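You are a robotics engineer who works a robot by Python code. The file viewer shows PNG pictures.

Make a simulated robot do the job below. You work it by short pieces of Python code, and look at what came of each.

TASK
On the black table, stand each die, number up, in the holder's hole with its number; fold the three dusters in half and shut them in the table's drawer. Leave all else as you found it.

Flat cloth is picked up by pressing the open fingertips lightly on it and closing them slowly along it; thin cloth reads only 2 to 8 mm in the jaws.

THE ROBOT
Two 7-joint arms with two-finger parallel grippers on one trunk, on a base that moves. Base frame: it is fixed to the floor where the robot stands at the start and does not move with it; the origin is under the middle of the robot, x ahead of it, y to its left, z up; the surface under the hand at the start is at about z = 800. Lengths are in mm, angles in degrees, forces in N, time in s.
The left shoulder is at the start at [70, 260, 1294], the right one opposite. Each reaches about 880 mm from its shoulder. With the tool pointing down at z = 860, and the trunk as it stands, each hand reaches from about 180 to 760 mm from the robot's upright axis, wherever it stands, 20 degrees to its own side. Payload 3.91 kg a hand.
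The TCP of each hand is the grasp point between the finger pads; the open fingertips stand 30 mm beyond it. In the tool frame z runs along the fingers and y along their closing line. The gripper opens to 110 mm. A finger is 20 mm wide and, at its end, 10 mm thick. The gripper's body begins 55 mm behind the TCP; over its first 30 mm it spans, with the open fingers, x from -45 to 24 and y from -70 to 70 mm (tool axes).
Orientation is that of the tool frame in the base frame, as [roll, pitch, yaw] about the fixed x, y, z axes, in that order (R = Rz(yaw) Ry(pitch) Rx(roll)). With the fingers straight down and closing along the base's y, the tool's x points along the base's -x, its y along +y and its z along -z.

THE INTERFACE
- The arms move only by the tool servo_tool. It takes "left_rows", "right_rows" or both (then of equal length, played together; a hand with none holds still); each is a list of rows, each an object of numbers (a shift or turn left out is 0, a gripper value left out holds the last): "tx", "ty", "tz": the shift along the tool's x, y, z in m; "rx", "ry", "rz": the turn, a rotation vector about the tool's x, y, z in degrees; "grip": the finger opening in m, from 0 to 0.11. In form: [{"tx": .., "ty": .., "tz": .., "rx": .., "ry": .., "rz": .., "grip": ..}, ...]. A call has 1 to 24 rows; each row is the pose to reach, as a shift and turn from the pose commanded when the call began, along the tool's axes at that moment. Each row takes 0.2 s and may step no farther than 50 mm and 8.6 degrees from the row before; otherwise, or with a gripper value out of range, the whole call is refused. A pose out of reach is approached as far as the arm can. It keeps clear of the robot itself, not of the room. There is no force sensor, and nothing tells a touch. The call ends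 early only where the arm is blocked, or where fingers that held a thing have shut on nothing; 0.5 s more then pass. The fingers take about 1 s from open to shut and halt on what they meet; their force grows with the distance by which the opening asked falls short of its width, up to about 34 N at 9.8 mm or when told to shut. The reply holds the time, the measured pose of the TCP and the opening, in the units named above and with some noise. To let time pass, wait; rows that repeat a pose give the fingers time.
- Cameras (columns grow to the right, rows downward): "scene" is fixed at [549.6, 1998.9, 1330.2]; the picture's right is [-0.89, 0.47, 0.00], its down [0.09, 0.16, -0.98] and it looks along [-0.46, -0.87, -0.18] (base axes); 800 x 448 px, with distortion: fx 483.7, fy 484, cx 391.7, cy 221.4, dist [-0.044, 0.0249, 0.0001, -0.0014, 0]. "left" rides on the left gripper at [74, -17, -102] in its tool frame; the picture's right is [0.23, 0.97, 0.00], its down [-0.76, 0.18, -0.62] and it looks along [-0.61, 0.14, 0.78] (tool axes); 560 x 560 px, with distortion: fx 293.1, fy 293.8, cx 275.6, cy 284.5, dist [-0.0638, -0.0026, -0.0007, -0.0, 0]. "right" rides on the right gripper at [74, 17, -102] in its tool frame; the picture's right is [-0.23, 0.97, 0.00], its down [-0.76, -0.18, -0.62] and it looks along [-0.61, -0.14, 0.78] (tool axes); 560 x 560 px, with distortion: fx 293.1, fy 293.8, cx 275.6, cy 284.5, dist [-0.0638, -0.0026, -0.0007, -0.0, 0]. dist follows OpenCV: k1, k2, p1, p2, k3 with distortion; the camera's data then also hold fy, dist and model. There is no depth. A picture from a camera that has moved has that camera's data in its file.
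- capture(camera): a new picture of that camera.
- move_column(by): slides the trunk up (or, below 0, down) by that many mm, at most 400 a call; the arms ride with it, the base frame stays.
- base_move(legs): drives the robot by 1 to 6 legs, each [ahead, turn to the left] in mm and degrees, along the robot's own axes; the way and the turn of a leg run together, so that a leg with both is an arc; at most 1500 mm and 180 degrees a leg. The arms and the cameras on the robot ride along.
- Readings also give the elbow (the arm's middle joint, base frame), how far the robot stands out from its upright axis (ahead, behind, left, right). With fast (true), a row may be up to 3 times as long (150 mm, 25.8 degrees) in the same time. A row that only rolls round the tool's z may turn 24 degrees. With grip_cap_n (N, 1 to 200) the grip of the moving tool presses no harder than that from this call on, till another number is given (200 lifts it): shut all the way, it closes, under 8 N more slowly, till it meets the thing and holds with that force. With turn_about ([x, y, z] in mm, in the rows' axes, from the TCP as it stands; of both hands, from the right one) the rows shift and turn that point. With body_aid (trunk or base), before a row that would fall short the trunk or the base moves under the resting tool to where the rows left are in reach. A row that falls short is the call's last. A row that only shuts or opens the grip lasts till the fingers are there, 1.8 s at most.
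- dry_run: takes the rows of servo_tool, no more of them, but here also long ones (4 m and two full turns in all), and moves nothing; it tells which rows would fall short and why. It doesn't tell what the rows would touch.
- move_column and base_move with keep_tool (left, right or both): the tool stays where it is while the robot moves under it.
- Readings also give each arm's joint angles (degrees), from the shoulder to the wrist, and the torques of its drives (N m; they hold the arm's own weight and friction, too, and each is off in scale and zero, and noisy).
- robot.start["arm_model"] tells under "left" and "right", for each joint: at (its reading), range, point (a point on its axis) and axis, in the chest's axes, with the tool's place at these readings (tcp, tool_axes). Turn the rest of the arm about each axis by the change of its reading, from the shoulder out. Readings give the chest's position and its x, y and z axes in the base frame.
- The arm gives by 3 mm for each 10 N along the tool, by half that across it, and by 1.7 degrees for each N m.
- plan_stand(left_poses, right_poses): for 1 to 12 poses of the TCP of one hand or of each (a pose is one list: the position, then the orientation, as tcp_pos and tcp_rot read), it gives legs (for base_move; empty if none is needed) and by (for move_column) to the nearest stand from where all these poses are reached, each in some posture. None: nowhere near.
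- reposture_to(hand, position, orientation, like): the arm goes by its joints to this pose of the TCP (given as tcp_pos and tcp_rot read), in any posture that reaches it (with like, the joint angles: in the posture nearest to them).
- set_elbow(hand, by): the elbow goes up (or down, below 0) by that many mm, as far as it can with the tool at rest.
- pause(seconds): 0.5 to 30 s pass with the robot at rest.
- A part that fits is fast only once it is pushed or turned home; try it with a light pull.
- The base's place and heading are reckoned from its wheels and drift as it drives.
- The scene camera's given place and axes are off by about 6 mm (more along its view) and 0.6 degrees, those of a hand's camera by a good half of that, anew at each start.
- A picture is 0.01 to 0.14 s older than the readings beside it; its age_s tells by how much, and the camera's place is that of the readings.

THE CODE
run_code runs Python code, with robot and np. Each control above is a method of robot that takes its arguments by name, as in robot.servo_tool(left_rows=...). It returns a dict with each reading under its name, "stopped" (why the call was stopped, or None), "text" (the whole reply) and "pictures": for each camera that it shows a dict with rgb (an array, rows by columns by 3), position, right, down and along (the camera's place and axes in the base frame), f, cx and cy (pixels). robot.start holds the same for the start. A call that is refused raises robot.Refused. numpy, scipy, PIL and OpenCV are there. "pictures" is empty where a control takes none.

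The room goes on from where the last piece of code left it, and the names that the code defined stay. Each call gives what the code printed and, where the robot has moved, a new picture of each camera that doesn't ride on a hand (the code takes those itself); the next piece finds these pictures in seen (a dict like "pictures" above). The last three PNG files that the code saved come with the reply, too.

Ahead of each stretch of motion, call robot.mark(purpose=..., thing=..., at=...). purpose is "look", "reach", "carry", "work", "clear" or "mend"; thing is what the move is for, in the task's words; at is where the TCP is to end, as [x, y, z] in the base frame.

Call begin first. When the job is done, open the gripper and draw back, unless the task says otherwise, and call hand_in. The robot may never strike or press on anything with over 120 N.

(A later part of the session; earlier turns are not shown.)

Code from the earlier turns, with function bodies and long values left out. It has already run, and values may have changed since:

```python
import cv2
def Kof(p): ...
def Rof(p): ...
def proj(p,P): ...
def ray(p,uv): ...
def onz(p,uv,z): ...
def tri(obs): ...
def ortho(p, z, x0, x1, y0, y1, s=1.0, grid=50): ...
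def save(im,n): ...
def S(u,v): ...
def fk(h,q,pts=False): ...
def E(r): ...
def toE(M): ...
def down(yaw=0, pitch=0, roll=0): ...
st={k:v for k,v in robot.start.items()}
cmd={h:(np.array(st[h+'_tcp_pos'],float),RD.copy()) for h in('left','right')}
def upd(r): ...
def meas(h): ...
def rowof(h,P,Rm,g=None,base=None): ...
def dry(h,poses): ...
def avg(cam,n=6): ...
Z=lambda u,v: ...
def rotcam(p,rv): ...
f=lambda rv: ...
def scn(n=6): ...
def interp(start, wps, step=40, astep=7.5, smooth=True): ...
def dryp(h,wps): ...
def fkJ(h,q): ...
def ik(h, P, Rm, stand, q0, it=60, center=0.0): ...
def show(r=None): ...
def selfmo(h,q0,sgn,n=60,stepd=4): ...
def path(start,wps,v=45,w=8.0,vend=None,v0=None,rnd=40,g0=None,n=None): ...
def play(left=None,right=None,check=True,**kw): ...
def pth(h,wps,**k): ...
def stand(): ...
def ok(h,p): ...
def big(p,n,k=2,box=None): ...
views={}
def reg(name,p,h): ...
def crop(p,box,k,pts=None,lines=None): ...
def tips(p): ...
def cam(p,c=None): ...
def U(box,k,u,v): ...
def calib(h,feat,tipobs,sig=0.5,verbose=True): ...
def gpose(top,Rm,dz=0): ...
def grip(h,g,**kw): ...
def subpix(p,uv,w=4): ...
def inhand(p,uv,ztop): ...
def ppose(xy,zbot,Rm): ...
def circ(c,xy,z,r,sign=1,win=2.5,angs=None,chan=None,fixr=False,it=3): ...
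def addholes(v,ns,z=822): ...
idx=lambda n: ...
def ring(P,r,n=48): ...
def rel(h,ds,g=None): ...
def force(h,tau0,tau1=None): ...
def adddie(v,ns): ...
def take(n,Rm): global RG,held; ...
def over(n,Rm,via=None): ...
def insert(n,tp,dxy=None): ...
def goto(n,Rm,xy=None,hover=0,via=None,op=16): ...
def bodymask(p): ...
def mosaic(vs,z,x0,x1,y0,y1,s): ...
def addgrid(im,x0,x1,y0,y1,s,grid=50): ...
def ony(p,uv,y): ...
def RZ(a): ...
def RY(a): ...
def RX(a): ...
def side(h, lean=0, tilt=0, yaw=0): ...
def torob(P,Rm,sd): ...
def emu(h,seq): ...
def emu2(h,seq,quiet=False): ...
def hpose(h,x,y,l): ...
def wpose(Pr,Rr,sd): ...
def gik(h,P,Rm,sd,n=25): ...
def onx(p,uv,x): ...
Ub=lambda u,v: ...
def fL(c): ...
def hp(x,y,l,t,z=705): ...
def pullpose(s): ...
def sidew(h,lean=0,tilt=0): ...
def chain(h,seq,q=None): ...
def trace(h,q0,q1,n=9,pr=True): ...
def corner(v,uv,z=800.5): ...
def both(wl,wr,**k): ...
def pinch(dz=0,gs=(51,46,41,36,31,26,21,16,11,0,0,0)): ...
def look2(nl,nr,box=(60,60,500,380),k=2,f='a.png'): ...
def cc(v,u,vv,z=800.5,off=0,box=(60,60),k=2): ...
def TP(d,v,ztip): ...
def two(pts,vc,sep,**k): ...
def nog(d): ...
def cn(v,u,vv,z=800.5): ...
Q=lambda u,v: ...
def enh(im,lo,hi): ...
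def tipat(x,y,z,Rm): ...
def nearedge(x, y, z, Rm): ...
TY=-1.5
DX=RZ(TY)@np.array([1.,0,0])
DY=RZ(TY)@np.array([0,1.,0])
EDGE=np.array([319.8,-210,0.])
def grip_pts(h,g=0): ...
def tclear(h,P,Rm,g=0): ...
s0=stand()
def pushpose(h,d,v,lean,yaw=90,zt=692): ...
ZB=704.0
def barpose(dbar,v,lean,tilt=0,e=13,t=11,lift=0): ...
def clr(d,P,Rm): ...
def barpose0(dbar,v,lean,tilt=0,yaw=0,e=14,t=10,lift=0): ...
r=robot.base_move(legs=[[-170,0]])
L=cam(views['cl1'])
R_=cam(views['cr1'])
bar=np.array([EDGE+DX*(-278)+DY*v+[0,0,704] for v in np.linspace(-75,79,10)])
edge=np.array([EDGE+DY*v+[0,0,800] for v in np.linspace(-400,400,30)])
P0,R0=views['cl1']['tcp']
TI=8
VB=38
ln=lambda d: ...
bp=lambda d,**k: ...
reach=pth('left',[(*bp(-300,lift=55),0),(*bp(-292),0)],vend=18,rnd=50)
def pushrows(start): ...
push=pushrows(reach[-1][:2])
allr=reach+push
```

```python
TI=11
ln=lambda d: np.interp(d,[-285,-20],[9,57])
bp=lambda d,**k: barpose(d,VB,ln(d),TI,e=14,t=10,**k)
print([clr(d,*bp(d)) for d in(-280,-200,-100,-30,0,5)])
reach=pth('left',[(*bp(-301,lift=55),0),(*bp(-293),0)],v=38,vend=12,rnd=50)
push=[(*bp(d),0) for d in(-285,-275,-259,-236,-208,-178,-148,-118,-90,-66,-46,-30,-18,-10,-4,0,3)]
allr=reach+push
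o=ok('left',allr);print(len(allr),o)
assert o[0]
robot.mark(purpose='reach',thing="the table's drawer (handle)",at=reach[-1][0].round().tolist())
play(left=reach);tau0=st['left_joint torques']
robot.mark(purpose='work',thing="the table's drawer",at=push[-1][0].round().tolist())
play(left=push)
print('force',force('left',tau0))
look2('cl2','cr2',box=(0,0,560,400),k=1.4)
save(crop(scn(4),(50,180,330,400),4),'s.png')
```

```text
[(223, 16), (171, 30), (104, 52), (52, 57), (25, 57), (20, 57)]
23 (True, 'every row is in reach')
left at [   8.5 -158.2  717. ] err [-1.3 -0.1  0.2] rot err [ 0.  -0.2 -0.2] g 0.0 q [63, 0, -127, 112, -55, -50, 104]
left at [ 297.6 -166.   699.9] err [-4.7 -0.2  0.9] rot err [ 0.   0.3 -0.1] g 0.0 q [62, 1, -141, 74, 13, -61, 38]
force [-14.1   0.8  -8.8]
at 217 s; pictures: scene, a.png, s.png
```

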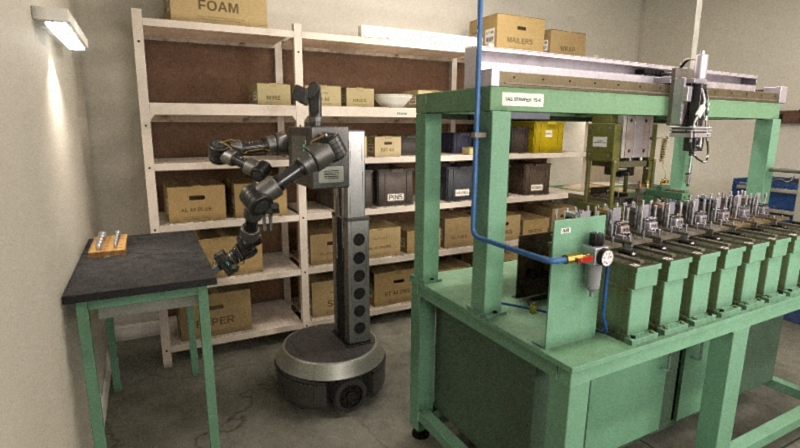

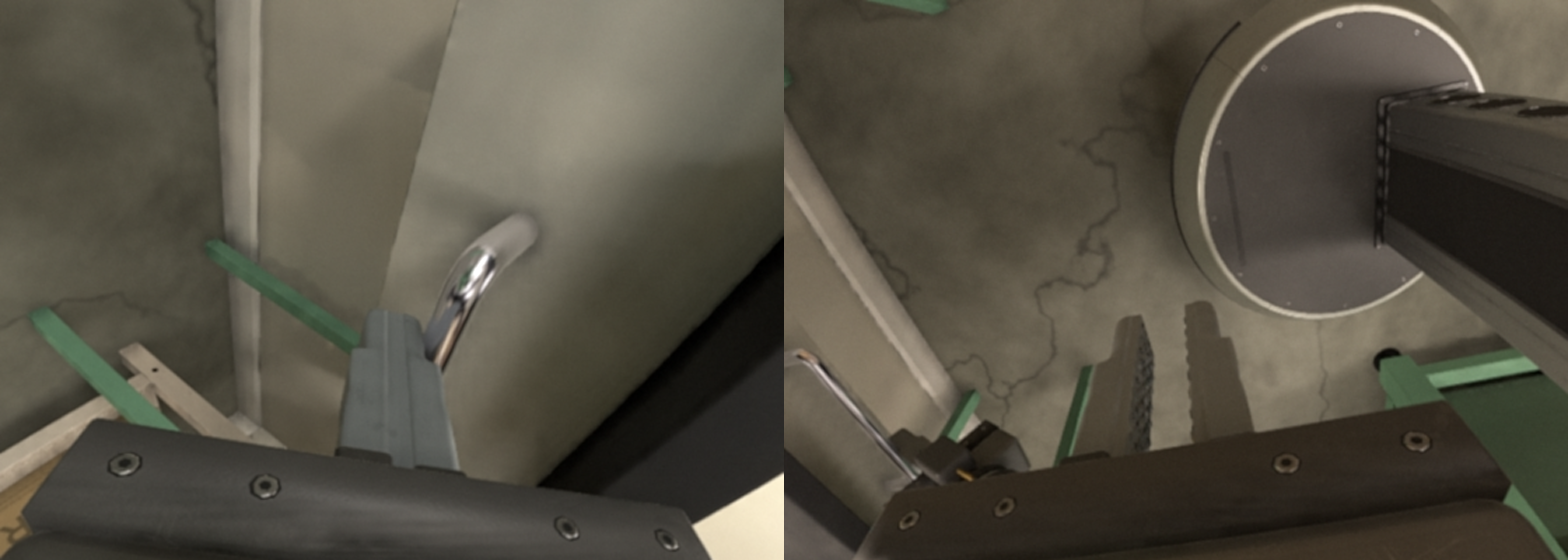

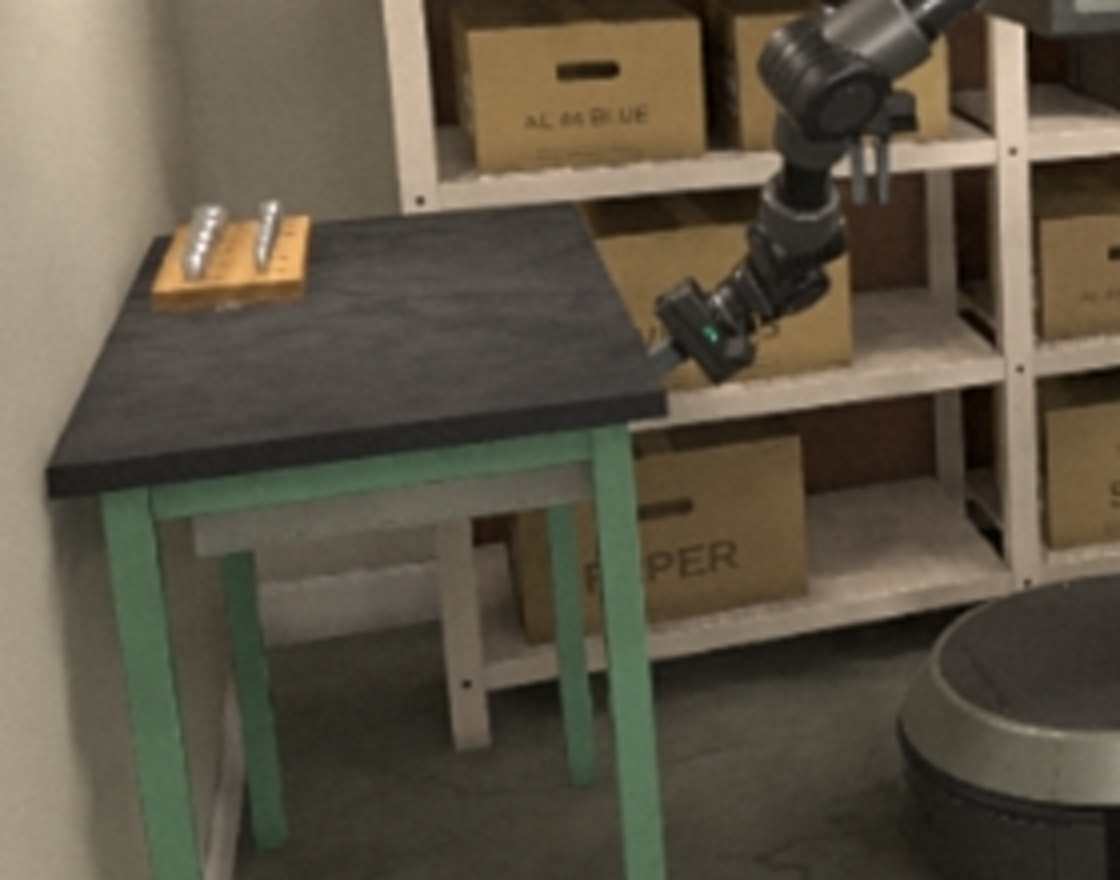

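```python
L=cam(views['cl2']);R_=cam(views['cr2'])
ln_=lambda d,z=704: np.array([EDGE+DX*d+DY*v+[0,0,z] for v in np.linspace(-70,74,10)])
edge=np.array([EDGE+DY*v+[0,0,800] for v in np.linspace(-200,120,30)]);edge2=edge-[0,0,24]
save(np.hstack([crop(L,(260,120,560,360),3,lines=[ln_(0),ln_(-10),edge,edge2]),crop(R_,(0,220,120,364),5,lines=[ln_(0),ln_(-10),edge])]),'b.png')
s_now=avg('scene',10);s_0=robot.start['pictures']['scene']
box=(85,280,225,330)
save(np.vstack([np.clip(crop(s_0,box,9).astype(float)*1.8,0,255).astype(np.uint8),np.clip(crop(s_now,box,9).astype(float)*1.8,0,255).astype(np.uint8)]),'s.png')
print(list(views.keys()))
```

```text
['r1', 'l1', 'r0', 'l0', 'r2', 'r3', 'r4', 'r5', 'r6', 'tmp', 'r7', 'r8', 'g28', 'o28', 'i28', 'g32', 'o32', 'i32', 'g14', 'o14', 'i14', 'g20', 'o20', 'i20', 'g22', 'o22', 'i22', 'g24', 'o24', 'i24', 'g26', 'o26', 'i26', 'r9', 'g30', 'o30', 'i30', 'r10', 'g16', 'o16', 'i16', 'r11', 'r12', 'r13', 'l2', 'l3', 'l4', 'l5', 'r14', 'r15', 'l6', 'r16', 'l7', 'r17', 'l8', 'r18', 'l9', 'r19', 'l10', 'r20', 'l11', 'r20b', 'l11b', 'r21', 'l12', 'r22', 'l13', 'r23', 'l14', 'r24', 'l15', 'r25', 'l16', 'r26', 'l17', 'r26b', 'l17b', 'r27', 'l18', 'r28', 'l19', 'r29', 'l20', 'r30', 'l21', 'r31', 'l22', 'r32', 'l23', 'r33', 'l24', 'r34', 'l25', 'r35', 'l26', 'r36', 'l27', 'r37', 'l28', 'r38', 'l29', 'r39', 'l30', 'cr0', 'cl0', 'cr1', 'cl1', 'cr2', 'cl2']
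at 217 s; pictures: b.png, s.png
```

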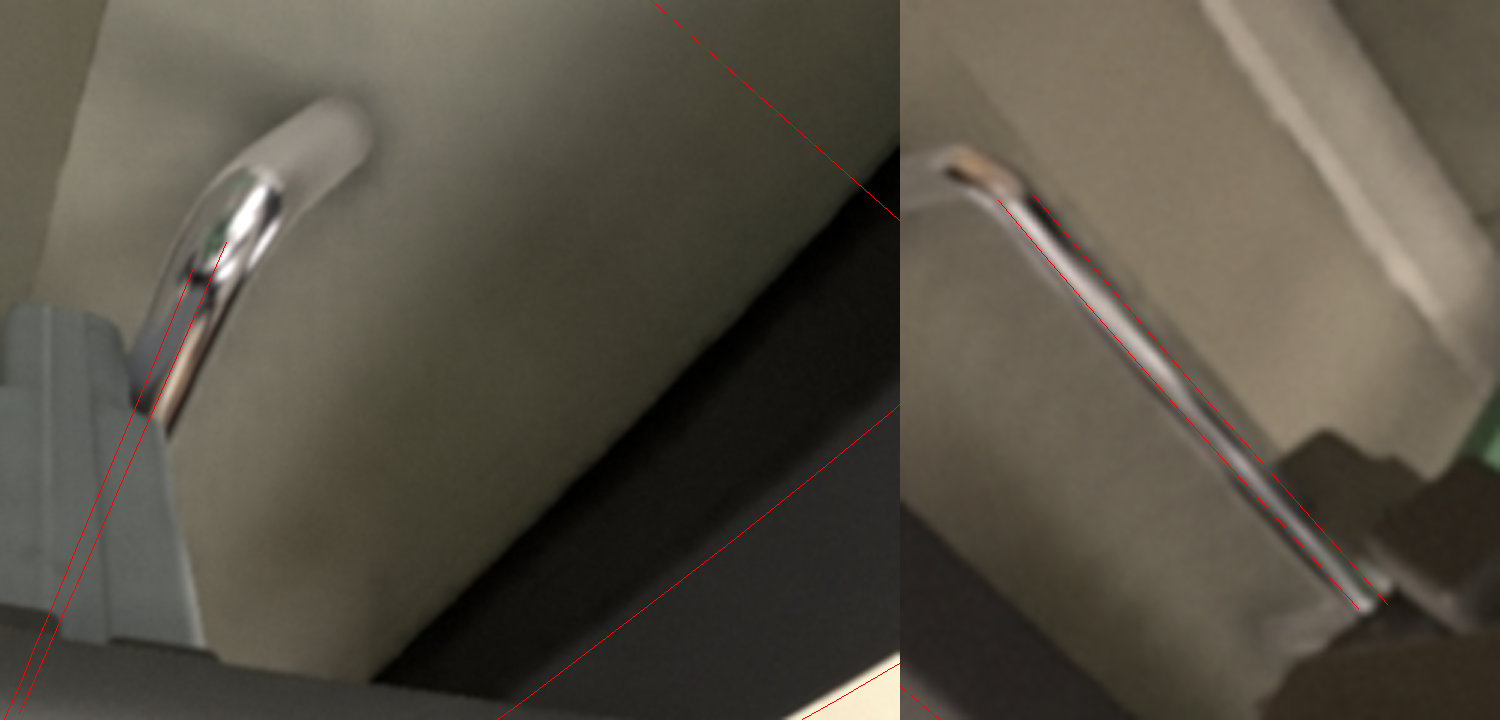

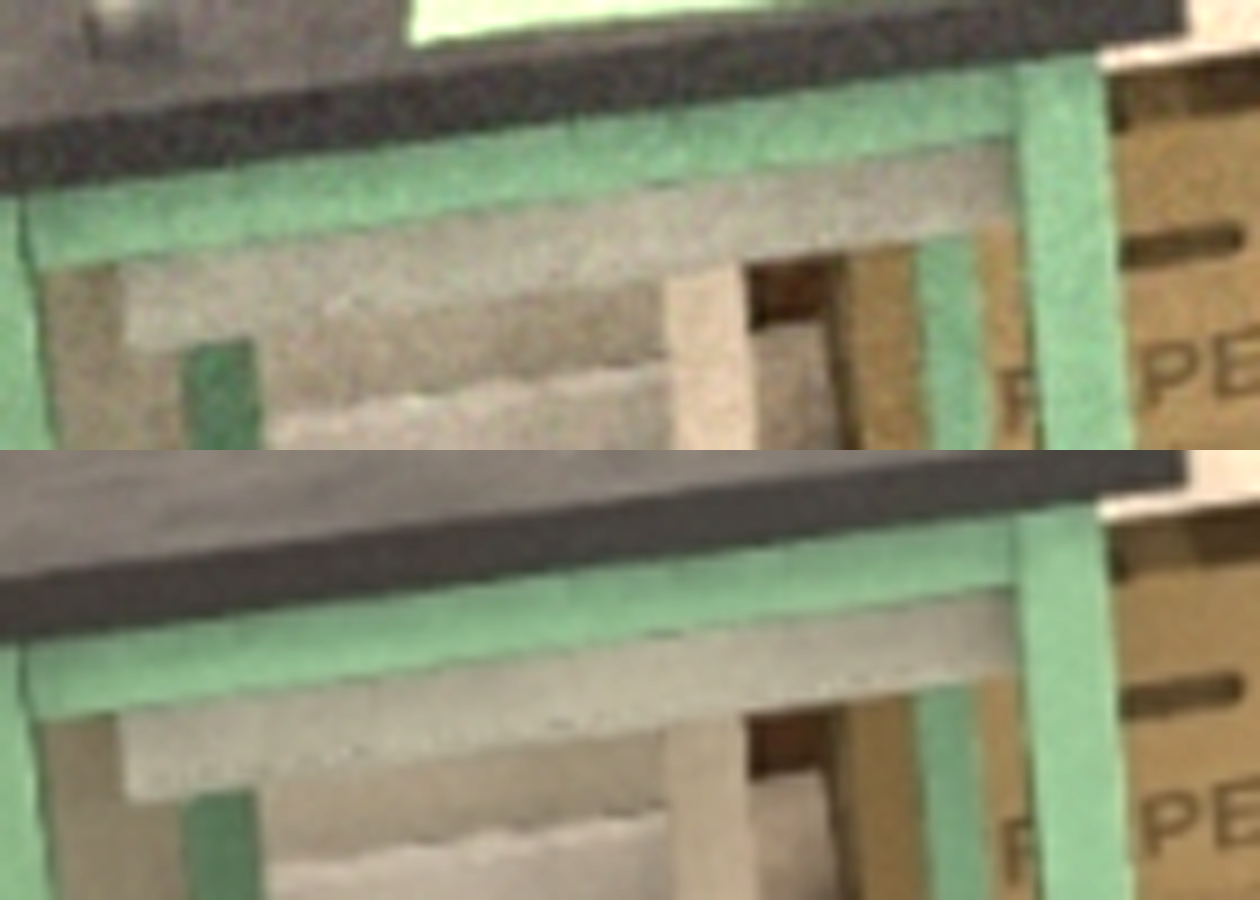

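```python
P1,R1=cmd['left']
wl=[(P1-DX*45,R1,0),(P1-DX*150+[0,25,60],sidew('left',30,TI),60)]
pl=pth('left',wl,v=35,rnd=40)
pr=[(cmd['right'][0],cmd['right'][1],g) for g in np.linspace(15,60,len(pl)+1)[1:]]
print(len(pl),ok('left',pl),[None if p[2] is None else round(p[2]) for p in pl])
robot.mark(purpose='clear',thing="the table's drawer",at=pl[-1][0].round().tolist())
play(left=pl,right=pr)
s_end=avg('scene',12)
def prof(p):
    g=p['rgb'].astype(float).mean(2)[311:317,92:106].mean(0);return g.round(0)
print(prof(s_0));print(prof(s_now));print(prof(s_end))
save(np.hstack([crop(s_end,(50,180,330,400),3),cv2.resize(crop(s_end,(80,220,140,267),14),(840,660))]),'s.png')
look2('cl3','cr3',box=(0,0,560,400),k=1.4)
print(st['text'])
```

```text
6 (True, 'every row is in reach') [0, 6, 23, 39, 53, 60]
left at [ 150.9 -136.4  760.3] err [-1.4  0.5  1.3] rot err [ 0.2 -0.3 -0.1] g 60.1 q [35, 21, -76, 110, -47, -74, 35]
right at [   5.1 -299.3  865. ] err [-2.   0.2  0.9] rot err [ 0.1 -0.  -0.1] g 59.8 q [88, 1, -123, 141, -69, -27, 136]
[68. 68. 66. 64. 64. 66. 72. 87. 91. 90. 90. 88. 89. 92.]
[64. 63. 62. 61. 60. 61. 73. 89. 91. 90. 89. 89. 90. 88.]
[64. 63. 62. 61. 60. 61. 72. 89. 92. 90. 90. 89. 89. 90.]
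clock: 218.3
left_tcp_pos: [150.9, -136.4, 760.3]
left_tcp_rot: [149.3, 9.3, 82.8]
left_grip_width: 60.1
left_joint angles: [34.7, 21.3, -76.5, 110.0, -47.4, -74.1, 34.8]
left_joint torques: [14.92, -0.65, 6.89, 4.65, 0.84, -0.17, -0.02]
left_elbow: [31.0, 191.0, 949.0]
right_tcp_pos: [5.1, -299.3, 865.0]
right_tcp_rot: [180.0, -0.1, -91.7]
right_grip_width: 59.8
right_joint angles: [87.9, 1.2, -123.2, 140.8, -69.3, -26.6, 136.2]
right_joint torques: [16.52, -0.12, 5.21, 2.38, 0.09, 0.35, -0.1]
right_elbow: [188.0, -423.0, 1212.0]
left joints allow a turn about the tool's z of: [280.0, -260.0]
right joints allow a turn about the tool's z of: [30.0, -310.0]
trunk travel left (down, up): [-753.0, 187.0]
robot x, y, heading: [-256.0, -172.7, -0.8]
stands out: [520.0, 280.0, 440.0, 330.0]
chest position: [-256.4, -174.6, 1243.0]
chest axes: [[0.9999, -0.0128, -0.0004], [0.0128, 0.9999, -0.0001], [0.0004, 0.0, 1.0]]
at 218 s; pictures: scene, s.png, a.png
```

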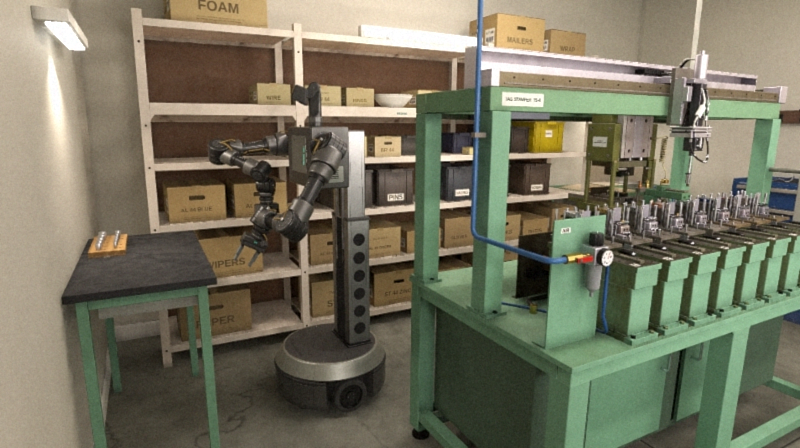

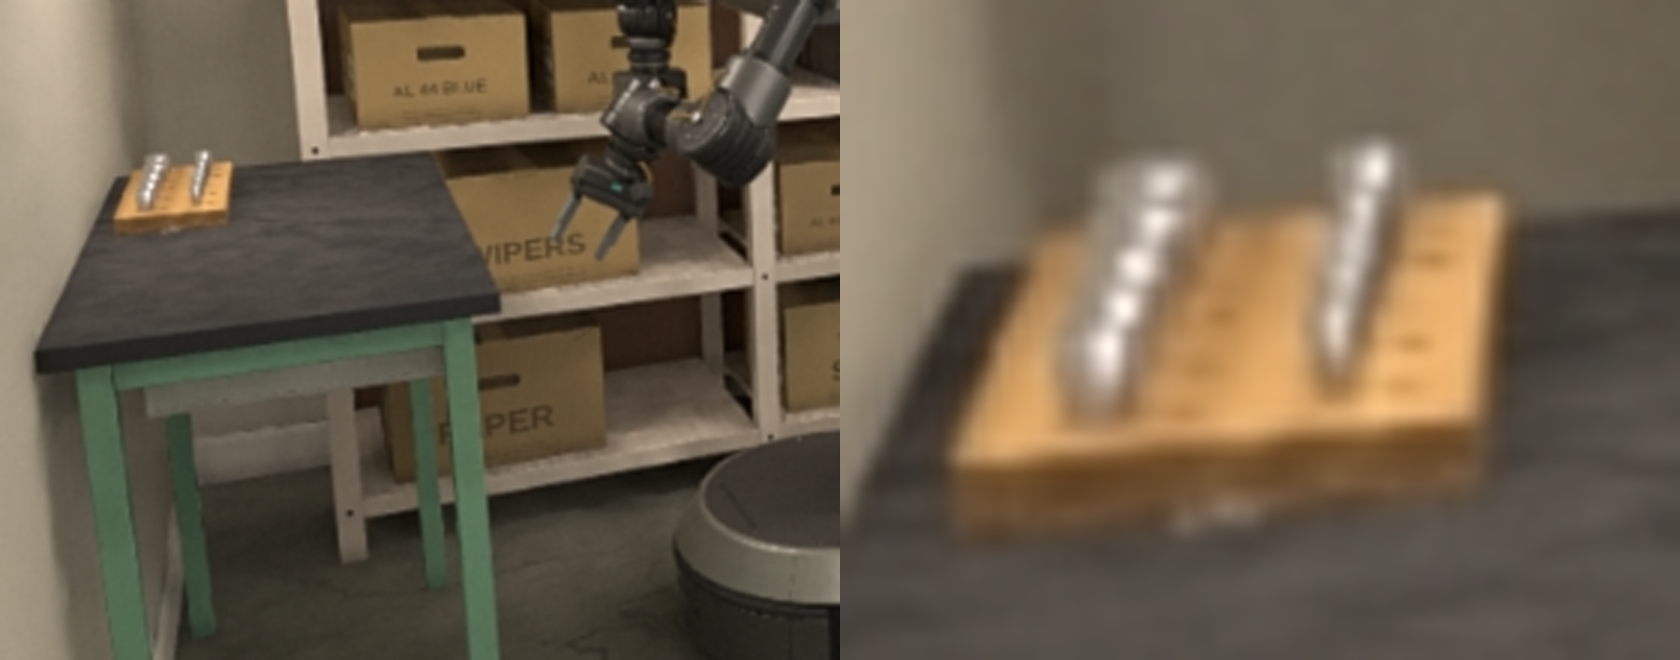

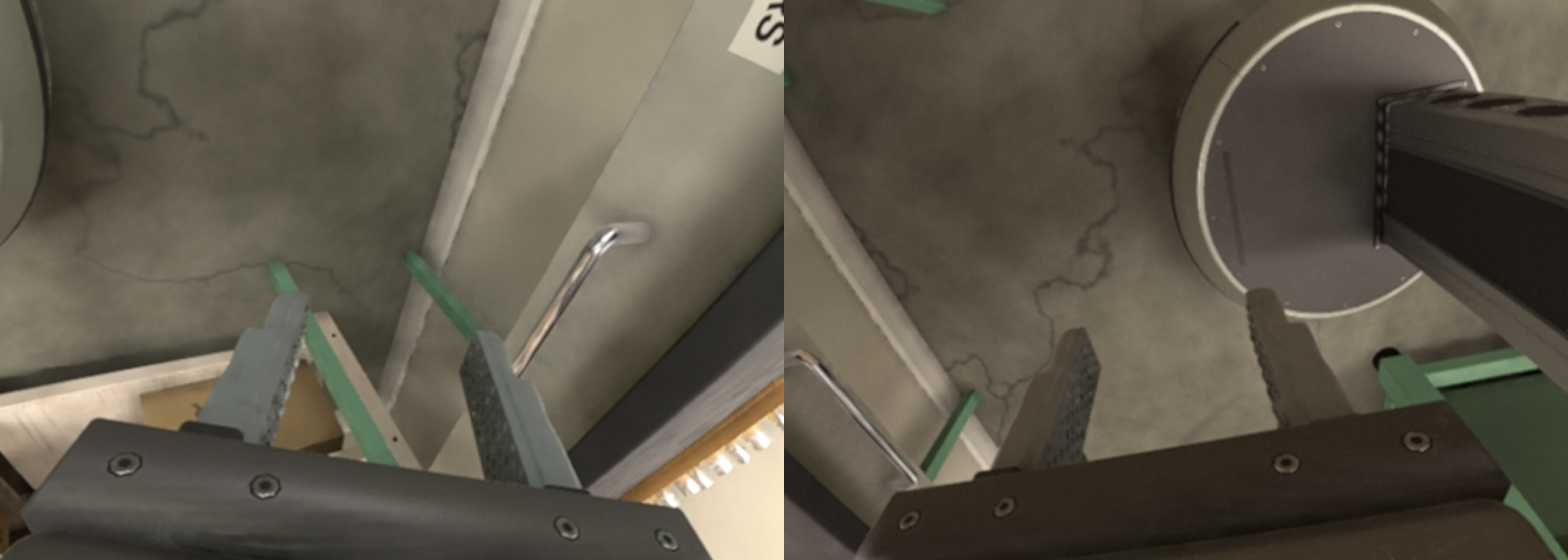

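Request:
hand_in()

```text
Handed in.
```

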